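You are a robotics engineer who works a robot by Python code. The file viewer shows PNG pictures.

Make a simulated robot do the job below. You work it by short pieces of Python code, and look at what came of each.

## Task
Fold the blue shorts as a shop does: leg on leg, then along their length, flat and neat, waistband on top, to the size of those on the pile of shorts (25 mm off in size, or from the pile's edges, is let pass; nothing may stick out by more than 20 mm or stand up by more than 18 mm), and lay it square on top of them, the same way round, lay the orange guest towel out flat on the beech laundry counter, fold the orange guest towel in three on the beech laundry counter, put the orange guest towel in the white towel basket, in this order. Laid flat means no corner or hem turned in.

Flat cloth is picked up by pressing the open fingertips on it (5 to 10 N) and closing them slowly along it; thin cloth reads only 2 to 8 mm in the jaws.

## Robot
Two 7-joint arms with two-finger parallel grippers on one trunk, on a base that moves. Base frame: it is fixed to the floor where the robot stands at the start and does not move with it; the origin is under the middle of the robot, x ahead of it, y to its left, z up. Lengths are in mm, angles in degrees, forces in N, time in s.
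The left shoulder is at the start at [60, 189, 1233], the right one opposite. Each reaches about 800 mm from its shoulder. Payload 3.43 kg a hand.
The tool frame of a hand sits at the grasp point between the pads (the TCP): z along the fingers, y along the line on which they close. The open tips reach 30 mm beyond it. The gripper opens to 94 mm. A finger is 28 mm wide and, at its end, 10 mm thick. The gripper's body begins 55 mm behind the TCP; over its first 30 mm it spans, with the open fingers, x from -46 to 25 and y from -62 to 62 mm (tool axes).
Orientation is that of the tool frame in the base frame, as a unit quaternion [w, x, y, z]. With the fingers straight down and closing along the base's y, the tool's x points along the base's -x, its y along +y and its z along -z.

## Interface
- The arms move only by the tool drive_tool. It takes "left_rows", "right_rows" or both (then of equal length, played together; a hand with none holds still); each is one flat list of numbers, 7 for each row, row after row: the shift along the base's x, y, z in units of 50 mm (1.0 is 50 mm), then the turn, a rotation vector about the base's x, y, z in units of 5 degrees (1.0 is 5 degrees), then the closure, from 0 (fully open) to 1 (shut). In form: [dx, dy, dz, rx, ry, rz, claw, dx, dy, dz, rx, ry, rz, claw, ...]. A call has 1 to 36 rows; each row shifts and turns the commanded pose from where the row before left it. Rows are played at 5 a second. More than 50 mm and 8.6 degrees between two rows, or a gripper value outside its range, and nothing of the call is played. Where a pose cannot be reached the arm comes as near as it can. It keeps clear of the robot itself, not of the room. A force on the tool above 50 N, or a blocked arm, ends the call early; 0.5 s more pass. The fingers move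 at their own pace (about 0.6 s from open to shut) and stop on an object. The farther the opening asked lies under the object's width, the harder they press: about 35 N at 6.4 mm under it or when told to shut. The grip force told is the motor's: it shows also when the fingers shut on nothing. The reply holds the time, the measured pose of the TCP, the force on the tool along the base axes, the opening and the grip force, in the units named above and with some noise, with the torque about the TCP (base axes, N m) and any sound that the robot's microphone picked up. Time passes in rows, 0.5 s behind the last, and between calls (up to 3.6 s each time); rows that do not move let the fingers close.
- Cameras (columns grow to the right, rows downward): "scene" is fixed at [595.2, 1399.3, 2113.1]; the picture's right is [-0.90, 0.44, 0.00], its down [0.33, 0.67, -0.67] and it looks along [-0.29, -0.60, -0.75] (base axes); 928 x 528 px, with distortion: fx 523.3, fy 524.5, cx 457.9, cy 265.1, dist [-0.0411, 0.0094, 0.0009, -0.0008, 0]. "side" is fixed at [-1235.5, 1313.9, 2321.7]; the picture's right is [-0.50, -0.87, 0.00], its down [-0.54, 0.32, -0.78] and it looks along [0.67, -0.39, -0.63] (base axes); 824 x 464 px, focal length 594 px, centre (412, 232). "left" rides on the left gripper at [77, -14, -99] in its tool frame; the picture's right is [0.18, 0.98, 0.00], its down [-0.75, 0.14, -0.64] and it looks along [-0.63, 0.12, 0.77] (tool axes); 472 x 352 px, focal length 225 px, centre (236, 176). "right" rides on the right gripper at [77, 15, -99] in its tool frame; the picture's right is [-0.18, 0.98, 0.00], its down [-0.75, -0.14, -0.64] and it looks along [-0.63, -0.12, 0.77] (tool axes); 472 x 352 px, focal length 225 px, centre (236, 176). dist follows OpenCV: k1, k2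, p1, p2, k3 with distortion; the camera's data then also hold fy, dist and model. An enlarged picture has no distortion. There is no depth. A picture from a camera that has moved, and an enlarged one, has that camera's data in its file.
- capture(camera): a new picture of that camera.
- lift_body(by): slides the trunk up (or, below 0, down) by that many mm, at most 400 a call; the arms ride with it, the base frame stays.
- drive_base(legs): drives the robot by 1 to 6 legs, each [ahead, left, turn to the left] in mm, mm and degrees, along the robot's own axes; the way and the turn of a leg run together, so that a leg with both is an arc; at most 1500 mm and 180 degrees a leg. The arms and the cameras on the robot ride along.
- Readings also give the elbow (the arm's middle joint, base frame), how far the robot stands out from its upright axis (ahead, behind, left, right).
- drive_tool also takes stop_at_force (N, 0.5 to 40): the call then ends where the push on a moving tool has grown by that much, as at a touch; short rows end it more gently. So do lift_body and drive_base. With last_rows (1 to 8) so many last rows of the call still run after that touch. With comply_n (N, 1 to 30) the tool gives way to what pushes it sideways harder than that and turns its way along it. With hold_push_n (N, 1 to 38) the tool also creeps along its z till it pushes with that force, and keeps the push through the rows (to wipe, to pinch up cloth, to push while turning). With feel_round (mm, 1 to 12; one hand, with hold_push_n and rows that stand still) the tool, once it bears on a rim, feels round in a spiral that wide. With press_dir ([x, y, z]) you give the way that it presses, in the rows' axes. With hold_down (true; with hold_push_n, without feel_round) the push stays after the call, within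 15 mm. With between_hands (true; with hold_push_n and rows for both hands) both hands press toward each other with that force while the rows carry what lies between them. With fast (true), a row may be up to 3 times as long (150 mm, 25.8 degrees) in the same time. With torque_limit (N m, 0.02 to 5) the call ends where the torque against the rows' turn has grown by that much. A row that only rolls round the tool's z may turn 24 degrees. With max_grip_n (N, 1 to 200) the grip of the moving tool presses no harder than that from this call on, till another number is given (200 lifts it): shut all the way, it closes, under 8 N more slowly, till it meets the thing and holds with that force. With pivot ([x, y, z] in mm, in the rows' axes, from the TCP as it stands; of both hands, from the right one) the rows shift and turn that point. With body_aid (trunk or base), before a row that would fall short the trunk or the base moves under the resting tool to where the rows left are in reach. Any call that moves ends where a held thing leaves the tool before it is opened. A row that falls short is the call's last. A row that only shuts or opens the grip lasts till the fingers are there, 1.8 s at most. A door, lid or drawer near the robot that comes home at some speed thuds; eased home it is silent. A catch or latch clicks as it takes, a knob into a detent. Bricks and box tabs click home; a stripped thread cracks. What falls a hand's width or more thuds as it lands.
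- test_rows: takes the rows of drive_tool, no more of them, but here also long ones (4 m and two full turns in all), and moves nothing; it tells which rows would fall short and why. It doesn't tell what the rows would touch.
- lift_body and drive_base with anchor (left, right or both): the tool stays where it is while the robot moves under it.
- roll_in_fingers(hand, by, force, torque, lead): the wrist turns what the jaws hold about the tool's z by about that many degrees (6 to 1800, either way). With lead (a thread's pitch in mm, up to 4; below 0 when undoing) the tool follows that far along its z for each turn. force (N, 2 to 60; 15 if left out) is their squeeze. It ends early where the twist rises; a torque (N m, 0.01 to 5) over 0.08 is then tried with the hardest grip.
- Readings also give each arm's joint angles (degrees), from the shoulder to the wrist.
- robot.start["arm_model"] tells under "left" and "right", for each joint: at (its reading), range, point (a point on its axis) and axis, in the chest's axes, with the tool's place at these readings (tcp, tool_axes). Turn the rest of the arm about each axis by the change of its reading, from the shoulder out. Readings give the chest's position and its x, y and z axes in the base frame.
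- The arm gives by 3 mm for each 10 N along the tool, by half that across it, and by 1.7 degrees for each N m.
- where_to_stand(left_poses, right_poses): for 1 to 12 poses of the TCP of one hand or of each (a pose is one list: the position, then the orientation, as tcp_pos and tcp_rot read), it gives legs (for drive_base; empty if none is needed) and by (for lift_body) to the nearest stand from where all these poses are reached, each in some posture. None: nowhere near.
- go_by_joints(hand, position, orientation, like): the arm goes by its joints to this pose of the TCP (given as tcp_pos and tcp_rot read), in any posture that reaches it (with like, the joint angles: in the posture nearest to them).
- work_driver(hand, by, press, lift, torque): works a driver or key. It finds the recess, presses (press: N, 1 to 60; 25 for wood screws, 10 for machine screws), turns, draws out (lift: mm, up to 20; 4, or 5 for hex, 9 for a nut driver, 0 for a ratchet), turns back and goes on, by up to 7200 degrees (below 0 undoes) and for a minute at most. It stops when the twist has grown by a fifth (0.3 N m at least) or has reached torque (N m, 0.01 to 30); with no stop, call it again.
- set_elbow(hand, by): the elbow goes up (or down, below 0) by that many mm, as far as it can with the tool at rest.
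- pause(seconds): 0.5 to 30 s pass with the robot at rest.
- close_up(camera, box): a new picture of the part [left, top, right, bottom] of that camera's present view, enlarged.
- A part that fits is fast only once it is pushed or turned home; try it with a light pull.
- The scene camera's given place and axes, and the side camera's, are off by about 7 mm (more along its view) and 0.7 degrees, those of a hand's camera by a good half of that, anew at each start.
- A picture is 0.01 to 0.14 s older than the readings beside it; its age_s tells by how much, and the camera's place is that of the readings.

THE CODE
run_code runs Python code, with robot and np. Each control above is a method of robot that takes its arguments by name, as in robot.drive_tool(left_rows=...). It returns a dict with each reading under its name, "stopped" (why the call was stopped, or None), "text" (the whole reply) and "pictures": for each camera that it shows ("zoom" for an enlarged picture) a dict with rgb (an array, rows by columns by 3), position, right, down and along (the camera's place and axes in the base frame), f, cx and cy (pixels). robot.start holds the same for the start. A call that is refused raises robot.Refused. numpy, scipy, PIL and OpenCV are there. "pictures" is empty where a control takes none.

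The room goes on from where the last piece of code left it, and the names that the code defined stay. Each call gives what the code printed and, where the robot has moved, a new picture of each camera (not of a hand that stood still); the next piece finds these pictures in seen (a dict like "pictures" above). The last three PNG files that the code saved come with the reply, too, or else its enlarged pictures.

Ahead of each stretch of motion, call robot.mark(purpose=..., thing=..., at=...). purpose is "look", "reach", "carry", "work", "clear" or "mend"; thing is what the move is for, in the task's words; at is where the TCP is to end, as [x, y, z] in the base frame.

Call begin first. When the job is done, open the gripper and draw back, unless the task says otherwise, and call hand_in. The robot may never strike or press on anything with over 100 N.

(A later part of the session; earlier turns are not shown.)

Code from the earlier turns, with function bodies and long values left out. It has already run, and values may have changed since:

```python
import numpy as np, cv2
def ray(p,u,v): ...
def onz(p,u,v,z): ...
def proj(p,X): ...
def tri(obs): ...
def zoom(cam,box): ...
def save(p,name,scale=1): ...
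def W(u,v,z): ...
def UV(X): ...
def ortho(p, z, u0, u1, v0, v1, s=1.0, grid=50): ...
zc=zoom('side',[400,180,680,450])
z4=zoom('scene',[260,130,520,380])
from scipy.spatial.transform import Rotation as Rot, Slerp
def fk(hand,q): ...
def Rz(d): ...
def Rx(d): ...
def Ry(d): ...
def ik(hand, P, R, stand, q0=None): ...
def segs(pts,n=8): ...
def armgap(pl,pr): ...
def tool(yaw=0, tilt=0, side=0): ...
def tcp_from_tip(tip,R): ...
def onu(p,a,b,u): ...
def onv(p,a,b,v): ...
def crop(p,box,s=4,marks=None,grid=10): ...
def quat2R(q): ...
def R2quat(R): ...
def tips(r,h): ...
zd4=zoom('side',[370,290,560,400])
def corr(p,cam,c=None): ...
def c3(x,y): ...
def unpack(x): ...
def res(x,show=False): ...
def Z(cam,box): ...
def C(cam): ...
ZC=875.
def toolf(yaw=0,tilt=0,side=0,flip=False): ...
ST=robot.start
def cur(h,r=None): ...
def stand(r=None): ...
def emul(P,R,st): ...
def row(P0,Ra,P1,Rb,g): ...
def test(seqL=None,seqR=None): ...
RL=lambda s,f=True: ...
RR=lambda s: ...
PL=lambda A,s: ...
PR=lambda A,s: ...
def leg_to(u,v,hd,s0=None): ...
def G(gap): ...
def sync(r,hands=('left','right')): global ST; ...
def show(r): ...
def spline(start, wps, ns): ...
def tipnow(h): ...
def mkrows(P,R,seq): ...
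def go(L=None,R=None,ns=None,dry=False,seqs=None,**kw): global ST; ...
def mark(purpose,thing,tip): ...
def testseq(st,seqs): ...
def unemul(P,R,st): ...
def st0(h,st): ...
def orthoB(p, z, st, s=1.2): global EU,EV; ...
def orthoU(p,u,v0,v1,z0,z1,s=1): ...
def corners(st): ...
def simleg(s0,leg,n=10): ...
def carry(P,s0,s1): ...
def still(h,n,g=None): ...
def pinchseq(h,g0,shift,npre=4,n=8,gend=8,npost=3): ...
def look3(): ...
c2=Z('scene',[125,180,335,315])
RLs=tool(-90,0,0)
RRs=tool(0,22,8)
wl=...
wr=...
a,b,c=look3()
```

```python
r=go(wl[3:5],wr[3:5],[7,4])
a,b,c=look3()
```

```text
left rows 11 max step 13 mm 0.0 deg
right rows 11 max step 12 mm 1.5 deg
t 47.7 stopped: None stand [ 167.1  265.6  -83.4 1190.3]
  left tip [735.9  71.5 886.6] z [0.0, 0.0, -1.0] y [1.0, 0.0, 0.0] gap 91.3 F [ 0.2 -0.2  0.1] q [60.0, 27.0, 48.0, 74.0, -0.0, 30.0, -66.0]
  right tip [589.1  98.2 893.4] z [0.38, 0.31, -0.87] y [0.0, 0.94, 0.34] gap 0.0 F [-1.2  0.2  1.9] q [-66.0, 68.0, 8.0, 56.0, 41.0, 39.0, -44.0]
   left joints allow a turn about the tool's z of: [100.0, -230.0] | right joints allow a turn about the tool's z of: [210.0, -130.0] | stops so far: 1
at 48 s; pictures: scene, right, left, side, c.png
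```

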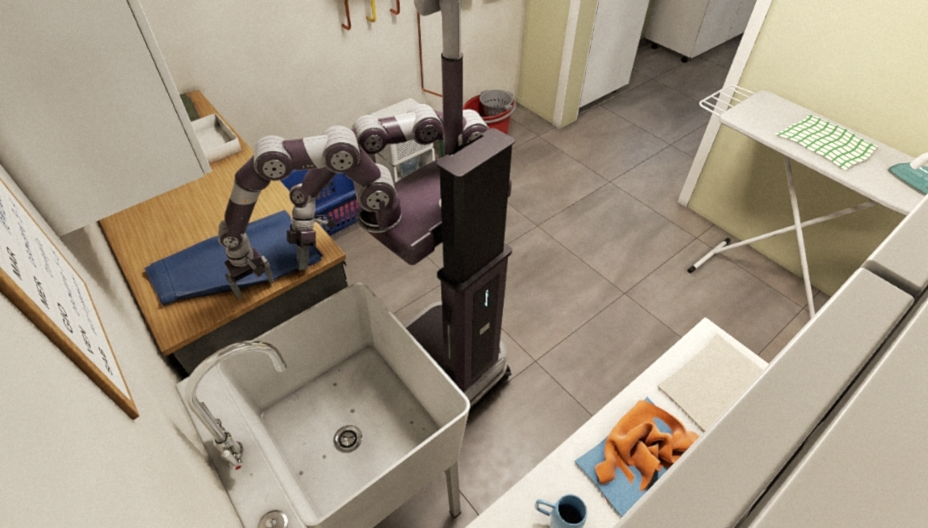

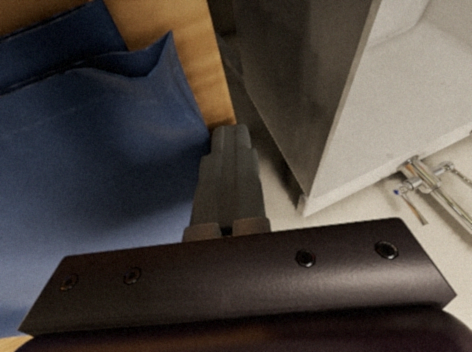

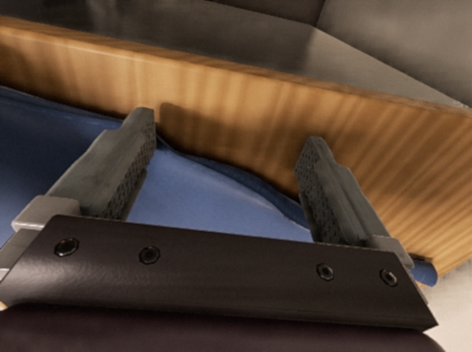

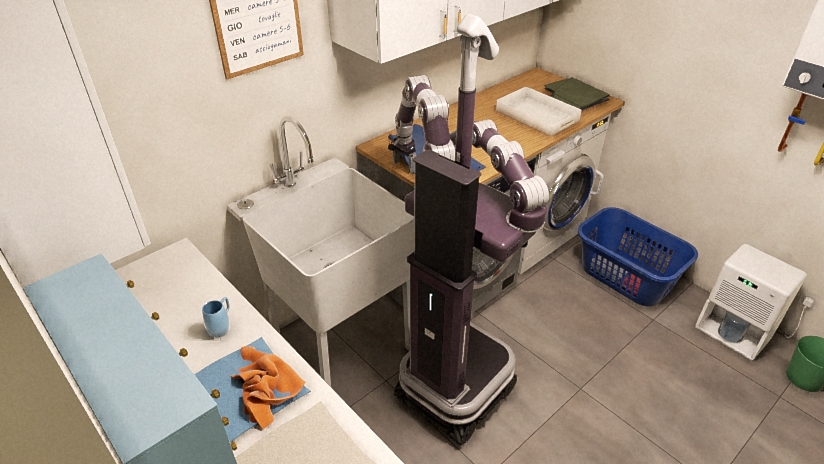

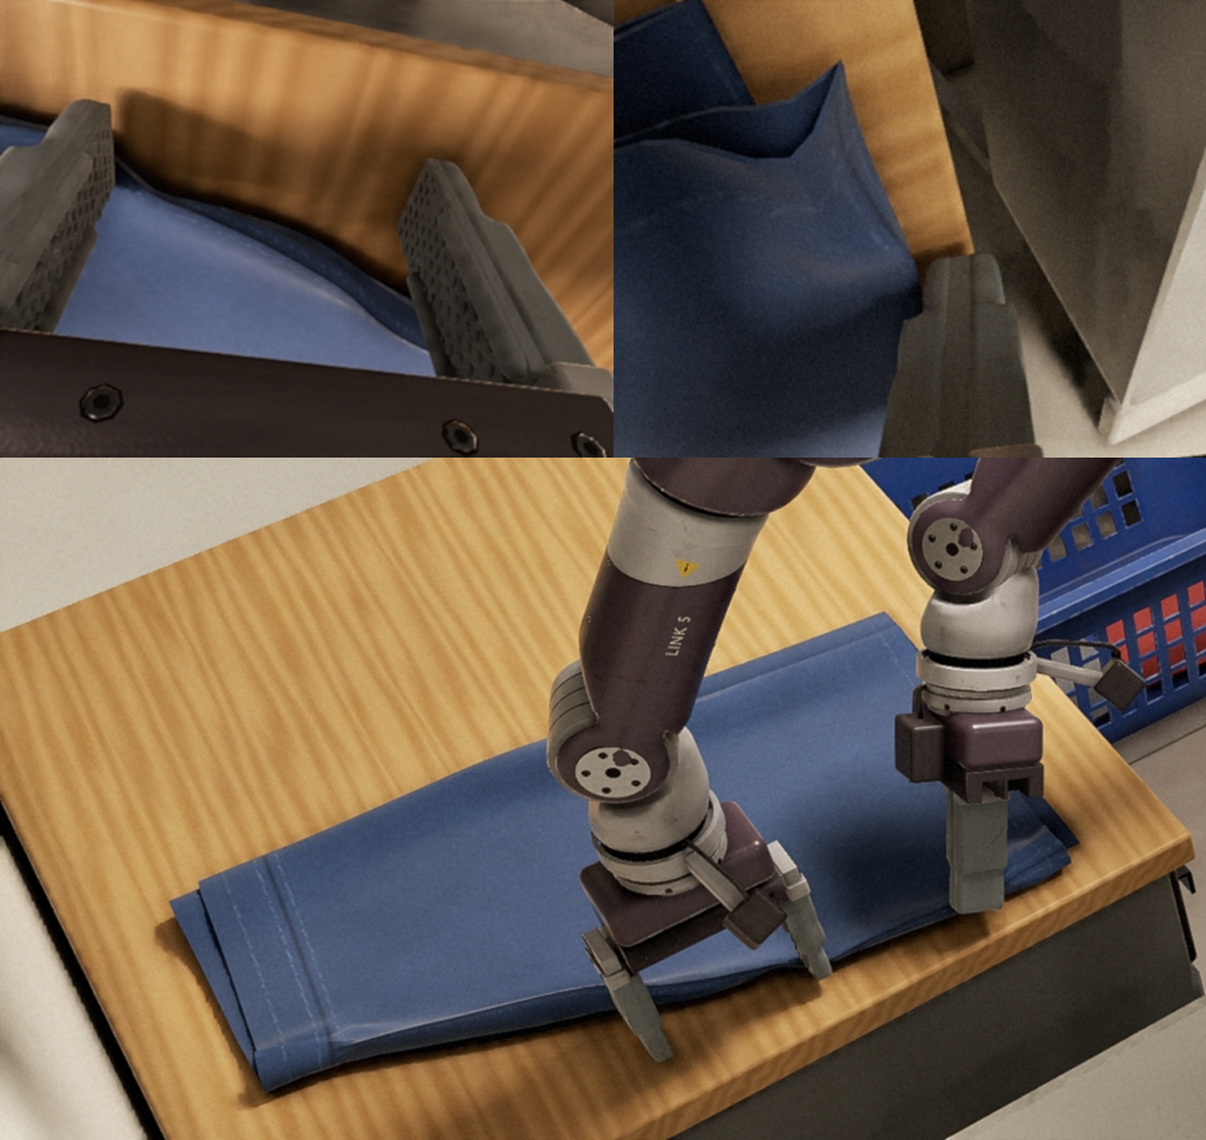

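```python
mark('clear','blue shorts',(840,30,ZC+130))
wl=[((745,84,ZC+55),tool(-90,3,0),0),((850,10,ZC+105),tool(-90,15,0),G(70))]
wr=[((575,105,ZC+60),tool(0,22,18),1),((400,-130,ZC+130),tool(-30,8,0),0.6)]
go(wl,wr,[3,9],dry=True)
r=go(wl,wr,[3,9])
c2=Z('scene',[125,180,335,315]); save(c2,'a.png',1.4); save(ortho(c2,884,470,1010,-270,120,2,grid=20),'b.png')
```

```text
left rows 12 max step 24 mm 1.3 deg
right rows 12 max step 53 mm 4.0 deg
every row is in reach
left rows 12 max step 24 mm 1.3 deg
right rows 12 max step 53 mm 4.0 deg
Traceback (most recent call last):
  File "code38", line 6, in <module>
    r=go(wl,wr,[3,9])
  File "code15", line 50, in go
    r=robot.drive_tool(**args,**kw); ST=r
Refused: row 12 steps farther than a row can; nothing moved
at 48 s; pictures: scene, side
```

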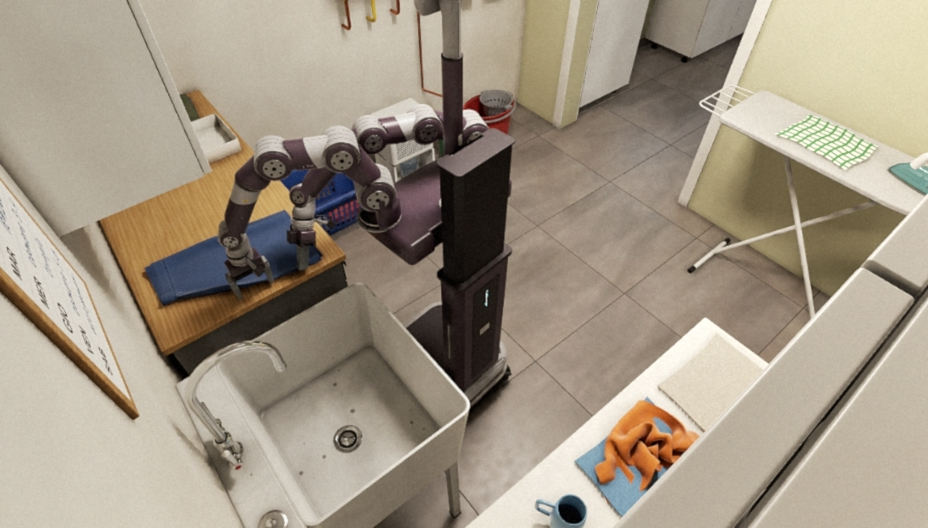

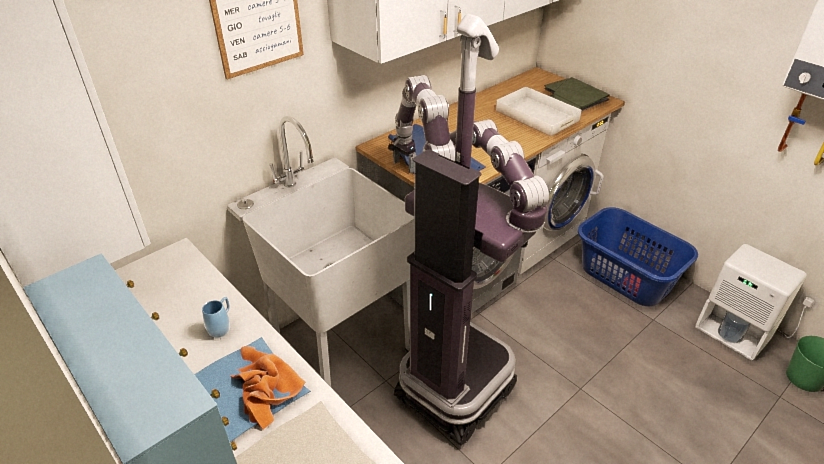

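```python
from scipy.interpolate import PchipInterpolator, CubicHermiteSpline
def spline(start,wps,ns):
    pts=[start]+list(wps); t=np.r_[0,np.cumsum(ns)]
    Pp=np.array([p[0] for p in pts],float)
    d=PchipInterpolator(t,Pp).derivative()(t) if len(pts)>2 else np.zeros((2,3))
    d[0]=0.5*(Pp[1]-Pp[0])/(t[1]-t[0]); d[-1]=0.4*(Pp[-1]-Pp[-2])/(t[-1]-t[-2])
    f=CubicHermiteSpline(t,Pp,d)
    sl=Slerp(t,Rot.from_matrix([p[1] for p in pts])); gs=[p[2] for p in pts]
    out=[]
    for k in range(1,t[-1]+1):
        R=sl(k).as_matrix(); out.append((np.array(f(k))-30*R[:,2],R,float(np.interp(k,t,gs))))
    return out
r=go(wl,wr,[3,10])
c2=Z('scene',[125,180,335,315]); save(c2,'a.png',1.4); save(ortho(c2,884,470,1010,-270,120,2,grid=20),'b.png')
```

```text
left rows 13 max step 19 mm 1.2 deg
right rows 13 max step 39 mm 3.6 deg
t 50.7 stopped: None stand [ 167.1  265.6  -83.4 1190.4]
  left tip [849.8   9.7 979.5] z [-0.0, -0.25, -0.97] y [1.0, -0.0, -0.0] gap 70.6 F [ 0.2  0.1 -0.4] q [65.0, 41.0, 30.0, 53.0, 17.0, 53.0, -82.0]
  right tip [ 399.9 -131.4 1005.1] z [0.12, -0.07, -0.99] y [0.5, 0.86, 0.0] gap 37.8 F [-0.9  0.3  0. ] q [-45.0, 43.0, 8.0, 78.0, 2.0, 44.0, -10.0]
   left joints allow a turn about the tool's z of: [90.0, -250.0] | right joints allow a turn about the tool's z of: [180.0, -160.0] | stops so far: 1
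at 51 s; pictures: scene, right, left, side, a.png, b.png
```

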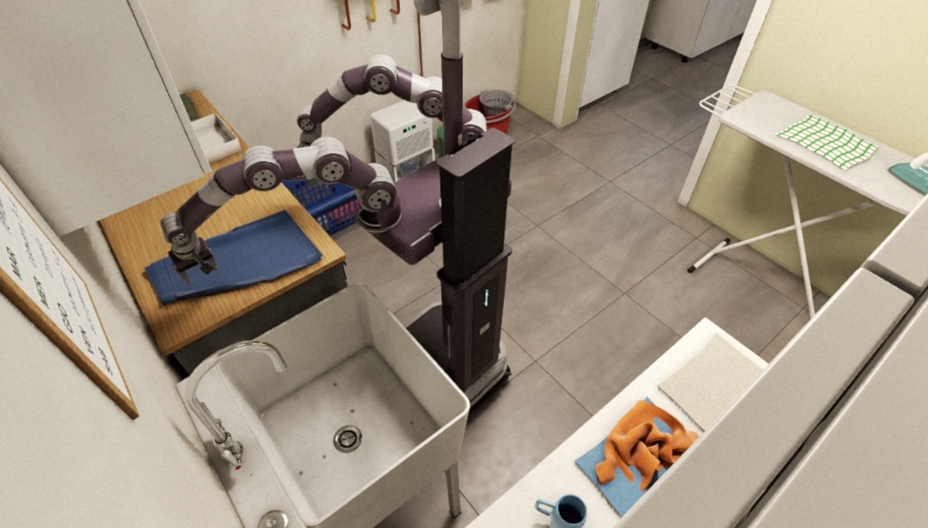

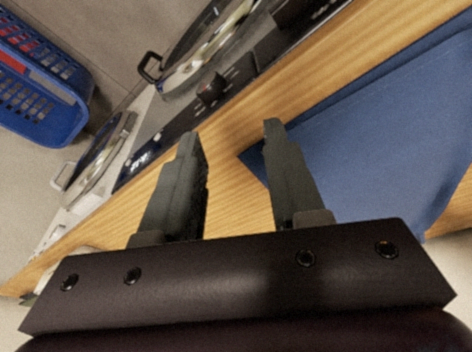

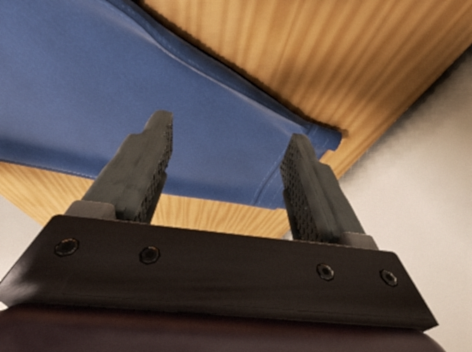

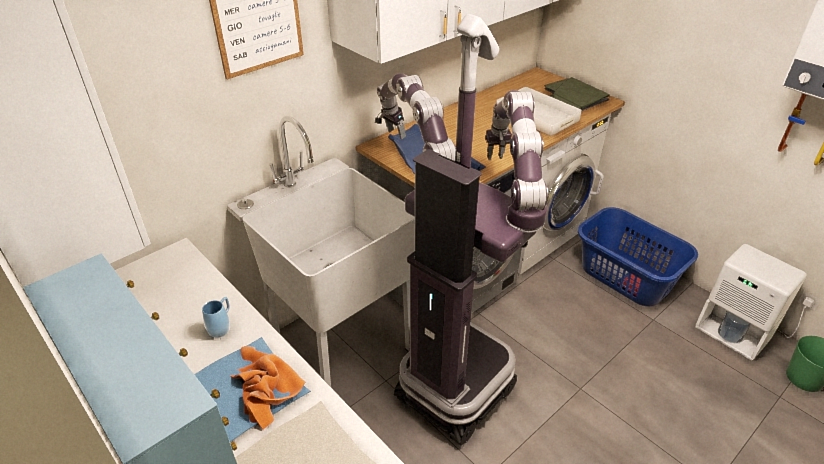

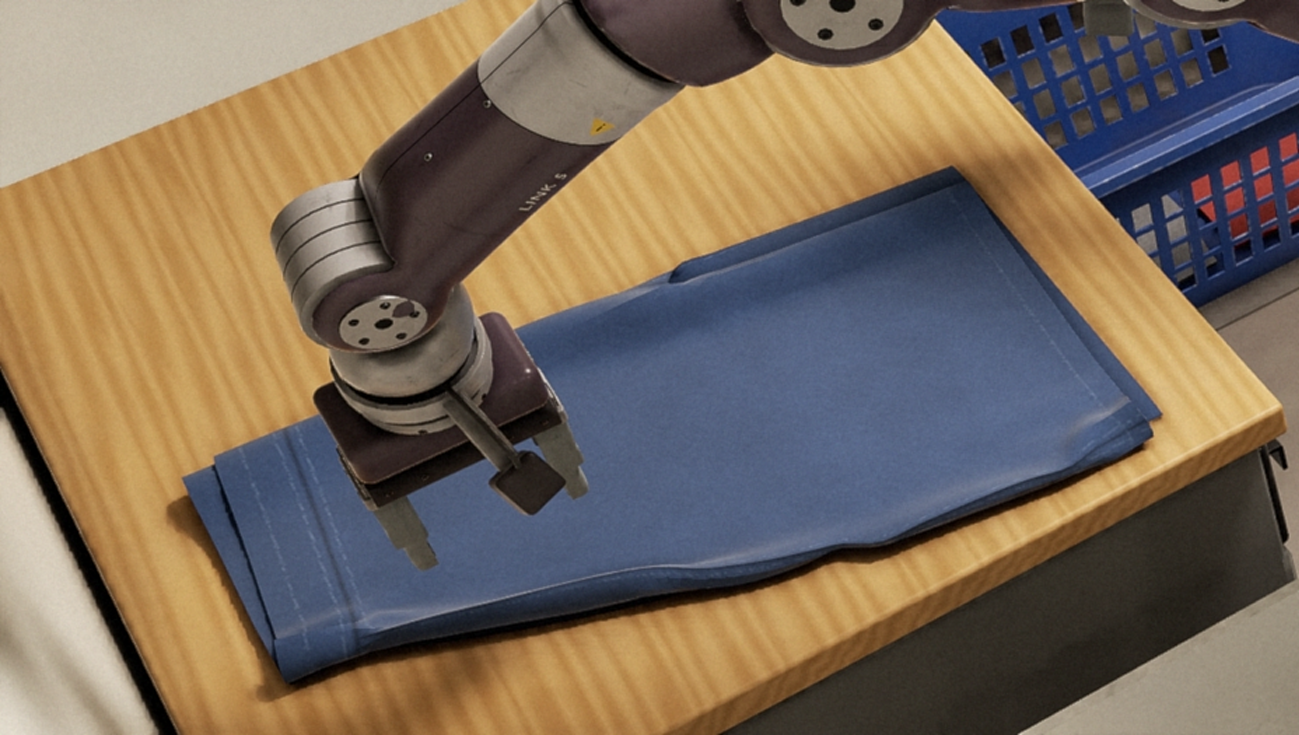

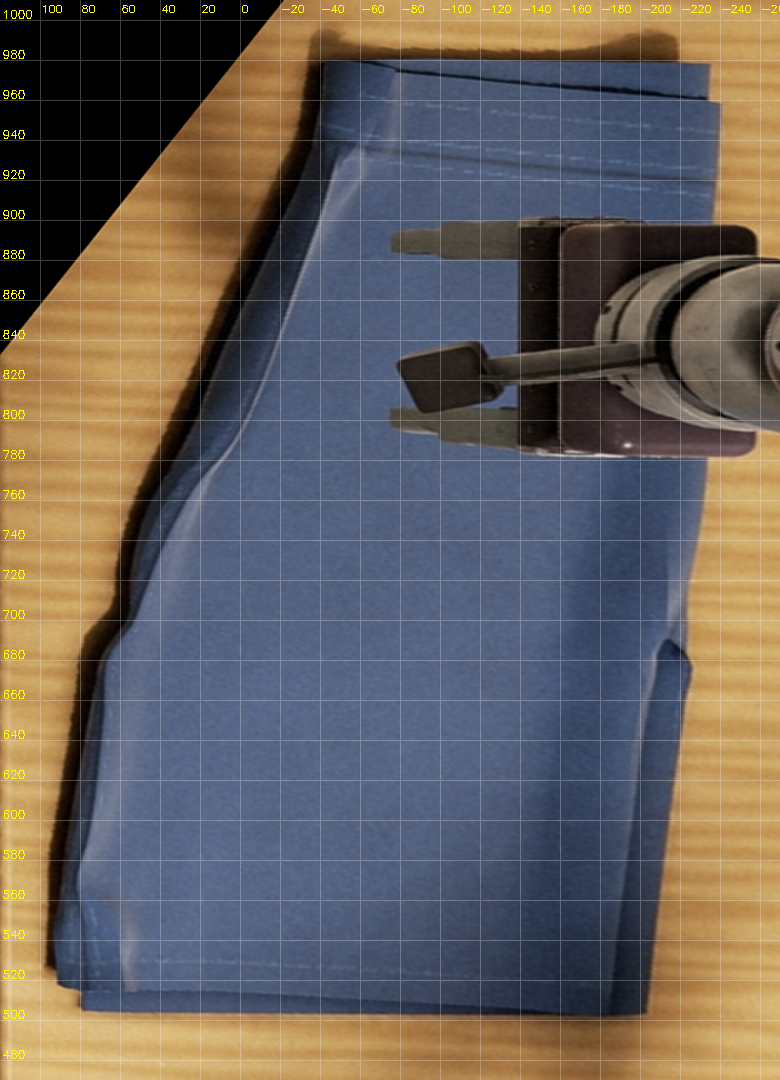

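```python
a=Z('left',[100,0,380,210]); save(a,'a.png',2)
b=Z('side',[382,118,442,172]); save(b,'b.png',1.3)
c=Z('scene',[140,250,260,312]); save(c,'c.png',1.3)
Lz=a; Sz=b; Cz=c
```

```text
at 51 s; pictures: a.png, b.png, c.png
```

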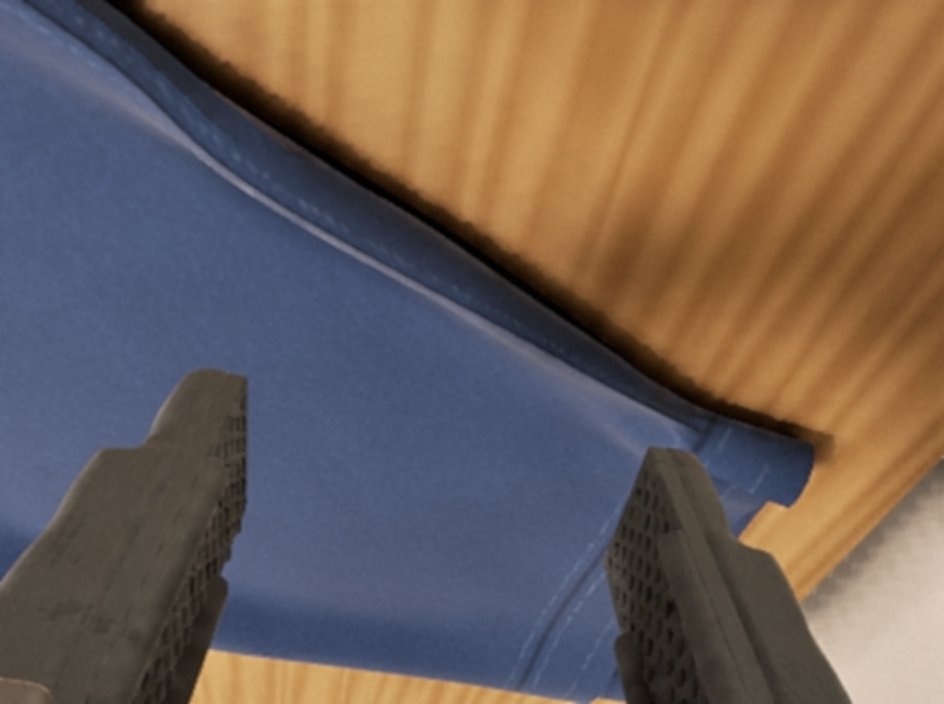

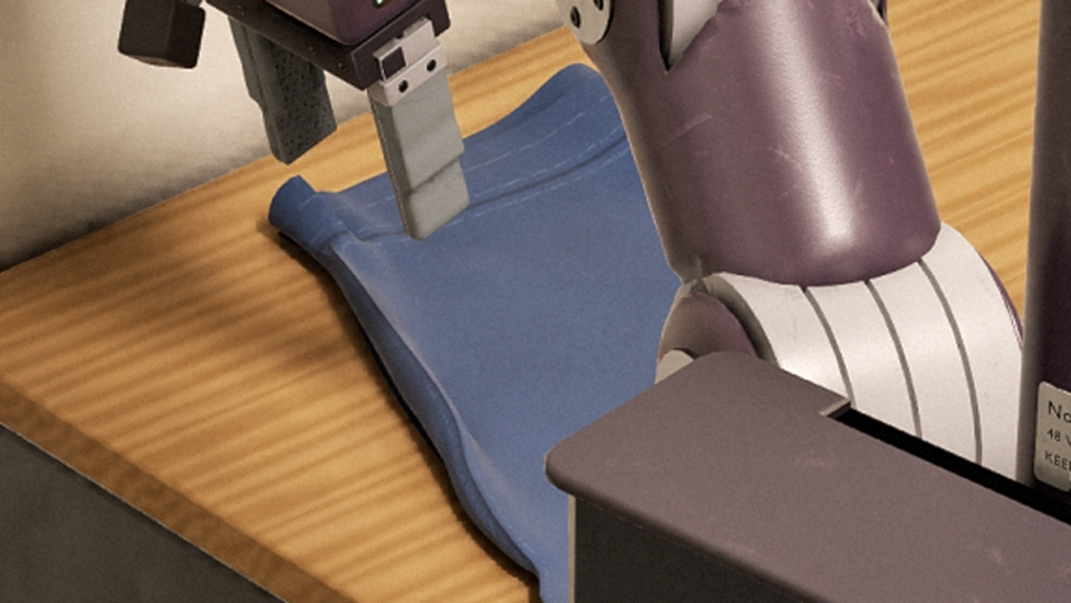

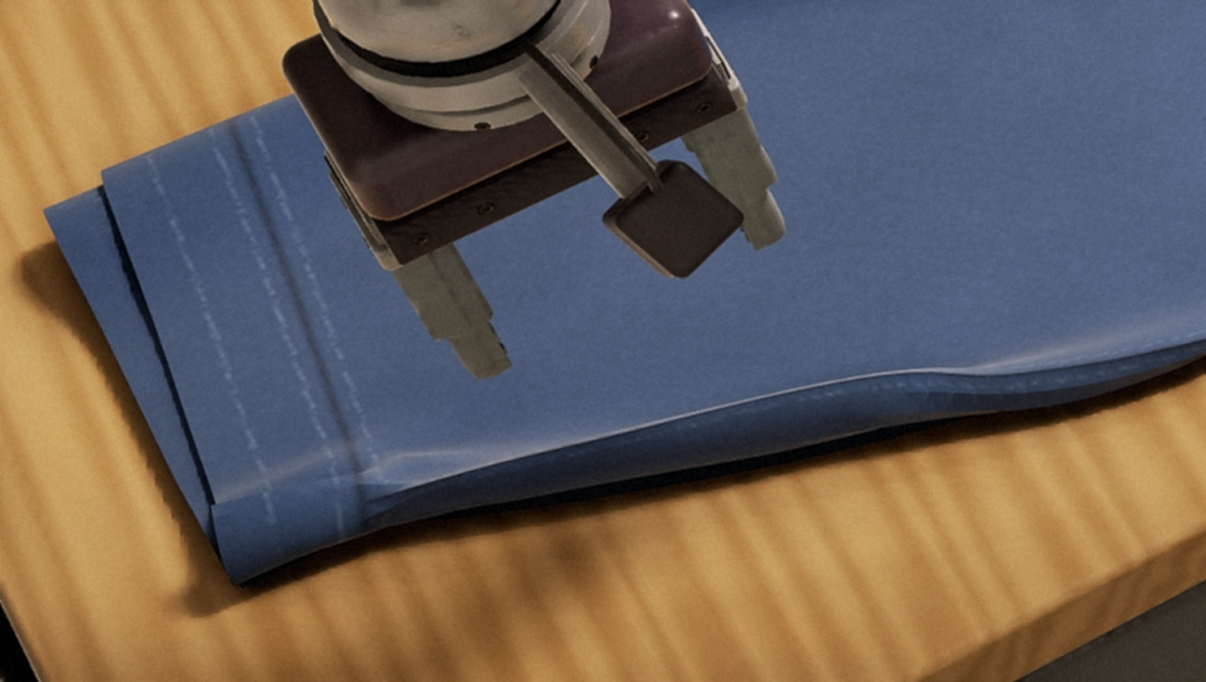

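```python
k=1.3
X,e=tri([(Cz,213/k,503/k),(Sz,300/k,176/k)]);print('waist corner top',UV(X),e)
X,e=tri([(Cz,241/k,585/k),(Sz,270/k,222/k)]);print('waist corner low',UV(X),e)
X,e=tri([(Cz,48/k,207/k),(Sz,578/k,63/k)]);print('fold top at waist',UV(X),e)
def curve_tri(p1,pts1,p2,pts2):
    P2=np.array(pts2,float); t=np.linspace(0,len(P2)-1,200); P2=np.c_[np.interp(t,range(len(P2)),P2[:,0]),np.interp(t,range(len(P2)),P2[:,1])]
    for a in pts1:
        best=min((tri([(p1,*a),(p2,*b)]) for b in P2),key=lambda x:x[1][0]); print(UV(best[0]),best[1])
curve_tri(Cz,np.array([(480,466),(620,428),(760,392),(900,371),(1000,372),(1150,348)])/k,Sz,np.array([(335,250),(375,305),(405,350),(437,385),(458,420),(470,470),(500,510),(535,545)])/k)
```

```text
waist corner top [972.9 -53.8 905.3] [0.8, 0.8]
waist corner low [978.1 -40.2 884.8] [0.4, 0.4]
fold top at waist [ 975.3 -216.4  898.6] [0.4, 0.4]
[905.3 -19.6 905. ] [0.0, 0.0]
[867.   -0.8 911.9] [0.1, 0.1]
[828.8  17.9 917.5] [0.0, 0.0]
[791.4  22.2 903.6] [0.0, 0.0]
[767.   36.  897.7] [0.0, 0.0]
[724.8  40.9 882.5] [0.0, 0.0]
at 51 s; pictures: none, as the robot has not moved
```

```python
print('washer foot',UV(onz(corr(zd4,'side'),308,196,5)),'sink leg',UV(onz(corr(zd4,'side'),180,265,0)))
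X,e=tri([(corr(z4,'scene'),545,115),(corr(zc,'side'),390,97)]);print('chest low corner',X,e)
def ikp(h,tip,R,st,q0=None):
    e,q,p=ik(h,tcp_from_tip(tip,R),R,st,q0); return e,q,p
for vc in (200,250,300):
  for yaw,tl in [(-65,25),(-65,35),(-55,25),(-55,35)]:
    st=(228,vc,-90,1180)
    R1=tool(yaw,tl,-8); e,q,p=ikp('left',(960,-140,882),R1,st,[60,70,10,40,0,30,-70])
    d=np.linalg.norm(p[5]-p[1])
    R2=tool(-180-yaw+15,tl-15,45); e2,q2,p2=ikp('left',(452,-140,900),R2,st,[0,30,30,100,50,30,-70])
    print(vc,yaw,tl,'pinch err %.0f reach %.0f'%(e,d),q.round(),'| end err %.0f'%e2,q2.round(),'wrist',p2[5].round())
```

```text
washer foot [453.7  79.5   5. ] sink leg [481.9 262.4   0. ]
chest low corner [ 42.1  61.4 911.9] [14.4, 14.4]
200 -65 25 pinch err 0 reach 564 [ 71.  72.  12.  40.  32.  48. -64.] | end err 0 [-29.  34.  36. 119.  87. -46. -69.] wrist [ 298.  -71. 1064.]
200 -65 35 pinch err 0 reach 542 [ 74.  67.  15.  51.  52.  40. -85.] | end err 0 [-31.  35.  38. 125.  69. -53. -49.] wrist [ 312.  -34. 1056.]
200 -55 25 pinch err 0 reach 549 [ 70.  67.  14.  47.  33.  40. -57.] | end err 0 [-29.  33.  37. 124.  72. -49. -61.] wrist [ 312.  -46. 1064.]
200 -55 35 pinch err 0 reach 522 [ 72.  62.  17.  58.  59.  31. -84.] | end err 0 [-29.  36.  39. 130.  55. -60. -44.] wrist [ 333.  -11. 1056.]
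250 -65 25 pinch err 0 reach 581 [ 67.  80.   8.  28.  28.  53. -55.] | end err 0 [-25.  36.  33. 111.  91. -46. -80.] wrist [ 298.  -71. 1064.]
250 -65 35 pinch err 0 reach 557 [ 69.  71.  13.  43.  48.  40. -76.] | end err 0 [-25.  36.  35. 118.  71. -51. -60.] wrist [ 312.  -34. 1056.]
250 -55 25 pinch err 0 reach 567 [ 65.  73.  11.  38.  28.  43. -47.] | end err 0 [-24.  34.  35. 116.  75. -47. -73.] wrist [ 312.  -46. 1064.]
250 -55 35 pinch err 0 reach 539 [ 67.  66.  15.  51.  53.  30. -73.] | end err 0 [-23.  35.  37. 123.  56. -56. -55.] wrist [ 333.  -11. 1056.]
300 -65 25 pinch err 6 reach 594 [  62.   98.  -12.   20. -156.  -59.  135.] | end err 0 [-21.  39.  31. 102.  95. -46. -92.] wrist [ 298.  -71. 1064.]
300 -65 35 pinch err 0 reach 577 [ 64.  79.   9.  32.  41.  43. -63.] | end err 0 [-21.  38.  33. 109.  74. -48. -71.] wrist [ 312.  -34. 1056.]
300 -55 25 pinch err 0 reach 589 [ 61.  87.   5.  17.  22.  53. -35.] | end err 0 [-20.  37.  32. 108.  79. -45. -85.] wrist [ 312.  -46. 1064.]
300 -55 35 pinch err 0 reach 560 [ 62.  73.  13.  42.  44.  32. -59.] | end err 0 [-19.  36.  34. 114.  58. -51. -65.] wrist [ 333.  -11. 1056.]
at 51 s; pictures: none, as the robot has not moved
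```

```python
def ony(p,a,b,y):
    o,d=ray(p,a,b); return o+d*(y-o[1])/d[1]
print('chest underside',ony(corr(z4,'scene'),600,101,265))
sF=(226,255,-90,1190)
lg=leg_to(*sF[:3]); print(lg,corners(sF))
mark('mend','blue shorts',(902,-25,ZC+38))
r=robot.drive_base(legs=[lg]); sync(r); show(r)
RP=tool(-116,0,0)
wl=[((893,-45,ZC+45),RP,0)]; wr=[((0,-90,1110),tool(-90,0,0),0.0)]
go(wl,wr,[14],dry=True)
```

```text
chest underside [  43.   265.  1104.7]
[14.022681439647563, 58.267253804641776, -6.599999999999994] [[429.  35.]
 [ 23.  35.]
 [429. 475.]
 [ 23. 475.]]
t 52.3 stopped: None stand [ 231.6  261.   -90.2 1190.5]
  left tip [873.4 -78.2 980.9] z [-0.03, -0.26, -0.97] y [0.99, -0.12, -0.0] gap 70.6 F [ 0.5 -0.1 -0.3] q [65.0, 41.0, 30.0, 53.0, 18.0, 53.0, -82.0]
  right tip [ 409.8 -165.8 1005.6] z [0.11, -0.08, -0.99] y [0.6, 0.8, 0.0] gap 37.8 F [-1.   0.2  0.3] q [-45.0, 43.0, 8.0, 78.0, 2.0, 44.0, -10.0]
   stops so far: 1
left rows 14 max step 6 mm 1.7 deg
right rows 14 max step 39 mm 3.8 deg
every row is in reach
at 52 s; pictures: scene, right, left, side
```

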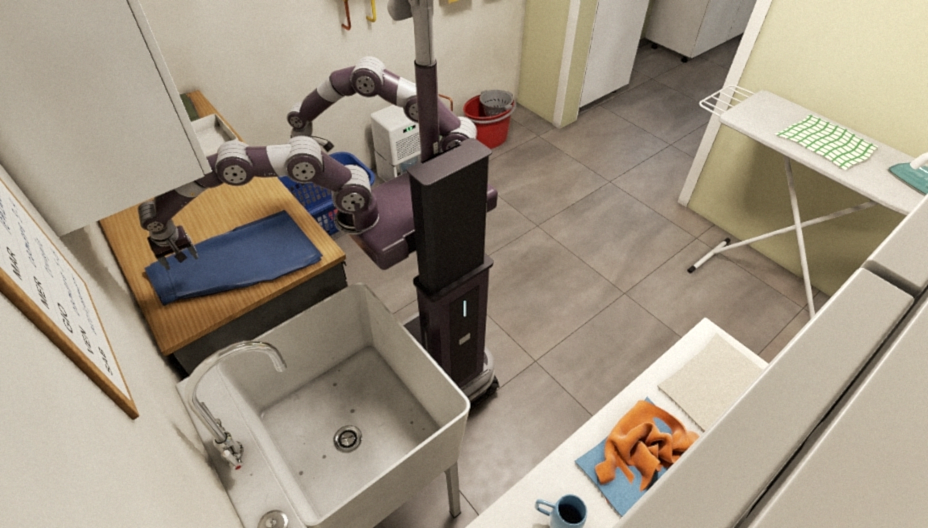

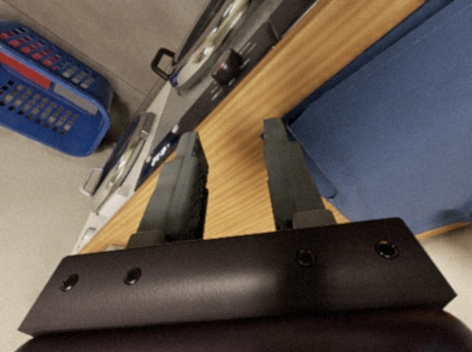

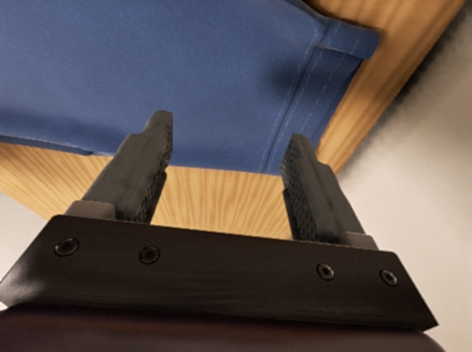

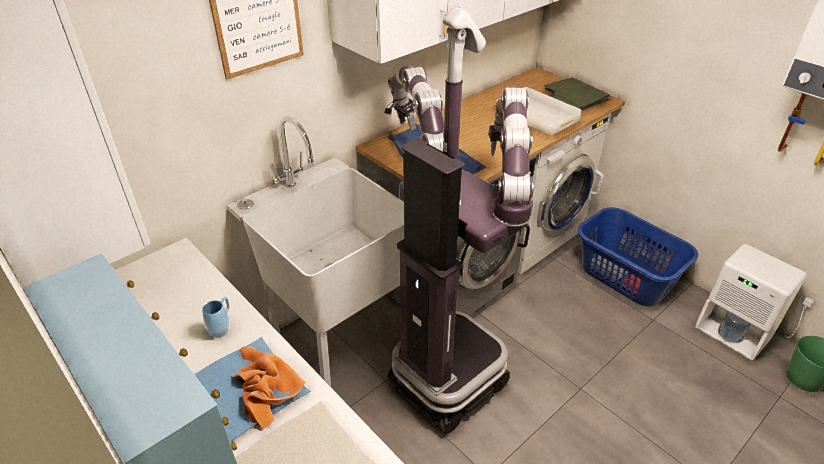

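```python
wl=[((898,-48,ZC+45),RP,0)]
r=go(wl,wr,[14])
r=go([((904,-33,ZC+16),RP,0),((906,-29,ZC+1),RP,0)],None,[3,3],stop_at_force=8)
def lookL(box=[125,180,335,315]):
    a=Z('left',[60,0,412,262]); c=Z('scene',box); d=Z('side',[382,112,472,180])
    save(np.hstack([cv2.resize(a['rgb'],None,fx=464/352,fy=464/352),d['rgb']]),'b.png'); save(c,'c.png',1.4); return a,c,d
a,c,d=lookL()
```

```text
left rows 14 max step 6 mm 1.7 deg
right rows 14 max step 39 mm 3.8 deg
t 55.7 stopped: None stand [ 231.5  261.1  -90.2 1192.7]
  left tip [898.5 -48.2 919.5] z [-0.0, 0.0, -1.0] y [0.9, -0.44, -0.0] gap 92.4 F [-0.1  0.   0.4] q [63.0, 58.0, 18.0, 48.0, -0.0, 55.0, -89.0]
  right tip [   0.9  -90.3 1109.8] z [-0.0, 0.0, -1.0] y [1.0, -0.0, -0.0] gap 94.0 F [ 0.1 -0.   0.3] q [8.0, -2.0, 16.0, 117.0, -0.0, 49.0, -8.0]
   left joints allow a turn about the tool's z of: [80.0, -260.0] | right joints allow a turn about the tool's z of: [180.0, -160.0] | stops so far: 1
left rows 6 max step 13 mm 0.1 deg
t 58.1 stopped: None stand [ 231.5  261.   -90.2 1192.8]
  left tip [906.  -30.  878.8] z [0.01, -0.0, -1.0] y [0.9, -0.44, 0.01] gap 92.4 F [-1.6 -1.3  6.2] q [65.0, 63.0, 19.0, 46.0, 0.0, 52.0, -91.0]
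  right tip [  -0.4  -90.  1110.1] z [-0.0, 0.0, -1.0] y [1.0, -0.0, -0.0] gap 94.0 F [-0.  -0.1  0.2] q [8.0, -2.0, 16.0, 117.0, -0.0, 49.0, -8.0]
   left joints allow a turn about the tool's z of: [80.0, -260.0] | stops so far: 1
at 58 s; pictures: scene, right, left, side, b.png, c.png
```

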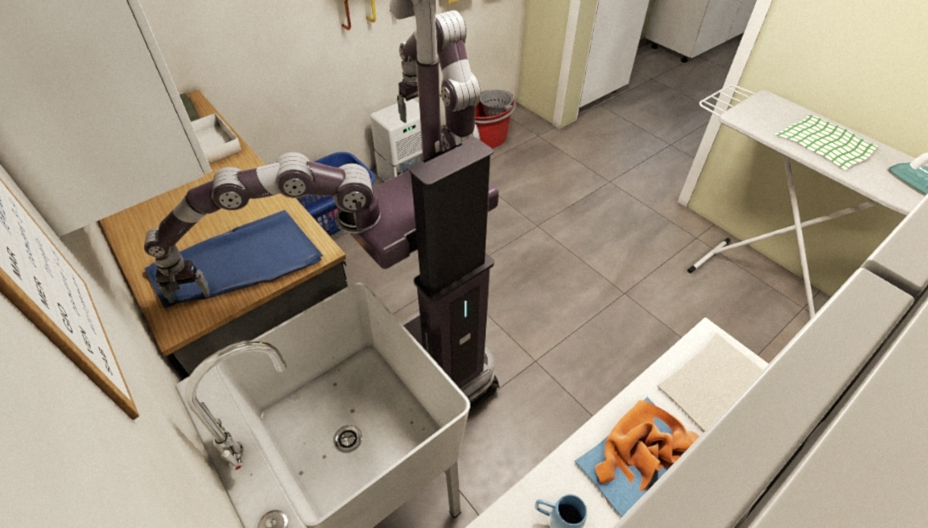

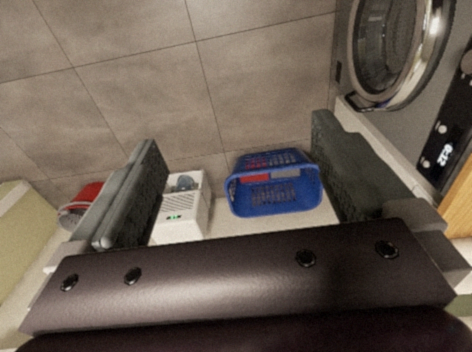

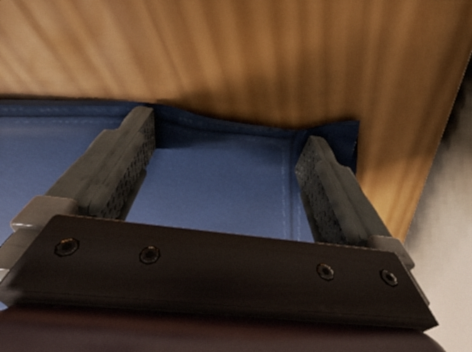

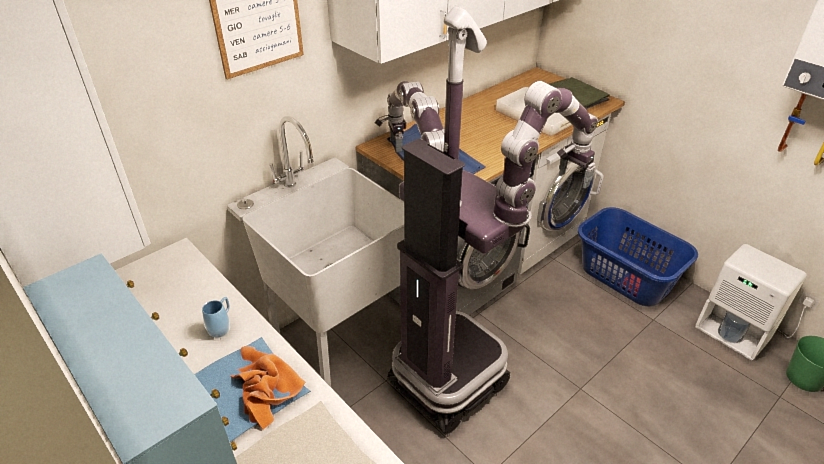

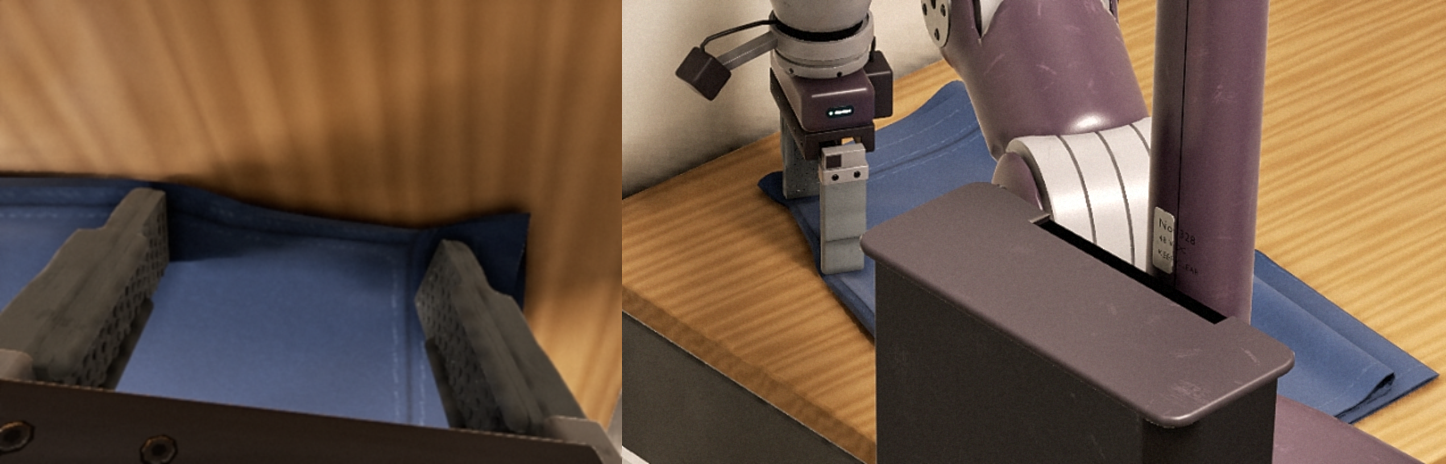

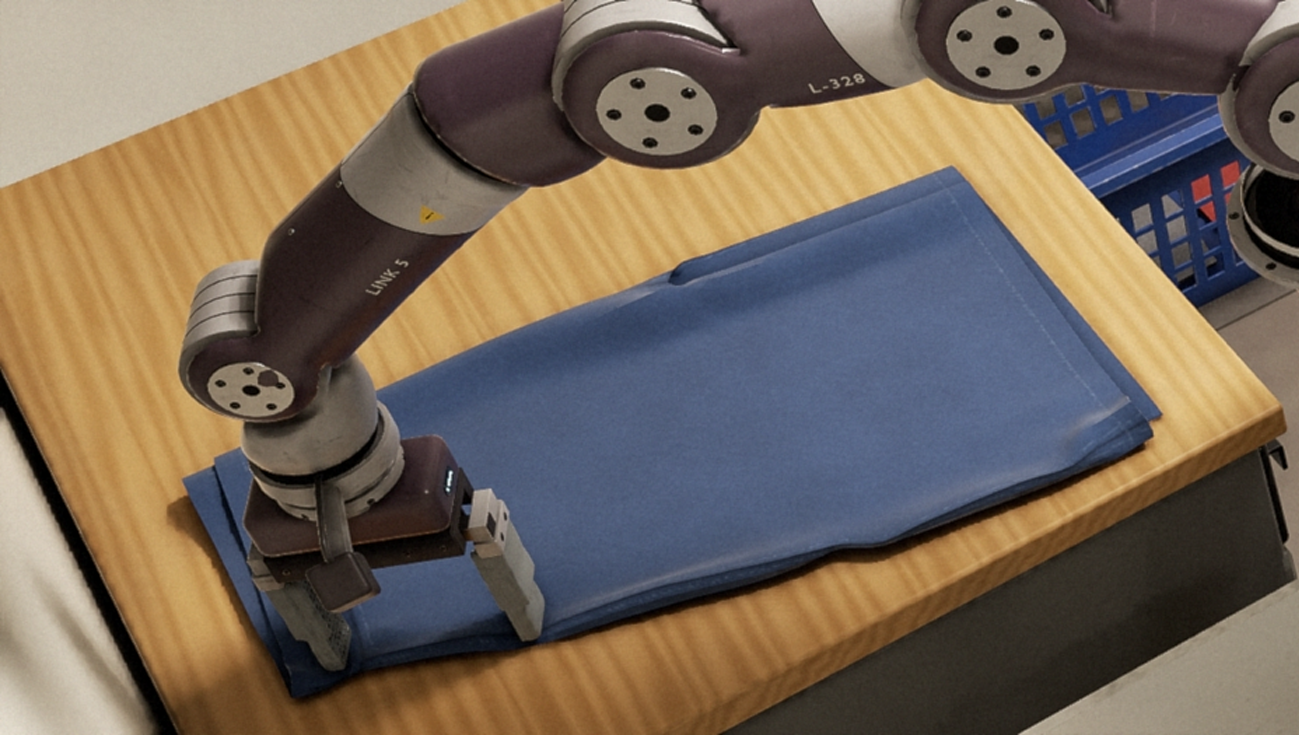

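```python
R1=tool(-65,30,-7)
mark('reach','blue shorts',(955,-115,ZC+34))
wl=[((912,-40,ZC+38),tool(-106,5,-1),G(88)),((960,-120,ZC+48),R1,G(66))]
go(wl,None,[3,8],dry=True)
r=go(wl,None,[3,8])
a,c,d=lookL()
Lc=C('left'); save(ortho(Lc,882,860,1040,-260,20,3,grid=20),'a.png')
```

```text
left rows 11 max step 15 mm 6.2 deg
every row is in reach
left rows 11 max step 15 mm 6.2 deg
t 61.8 stopped: None stand [ 231.5  261.1  -90.2 1193.8]
  left tip [ 959.1 -119.   920.6] z [0.11, -0.5, -0.86] y [0.9, 0.43, -0.13] gap 65.5 F [ 0.   0.  -0.5] q [69.0, 69.0, 7.0, 49.0, 39.0, 43.0, -68.0]
  right tip [   0.2  -90.1 1110.4] z [-0.0, 0.0, -1.0] y [1.0, -0.0, -0.0] gap 94.0 F [-0.1 -0.1  0. ] q [8.0, -4.0, 19.0, 116.0, -0.0, 49.0, -8.0]
   left joints allow a turn about the tool's z of: [100.0, -240.0] | stops so far: 1
at 62 s; pictures: scene, left, side, b.png, c.png, a.png
```

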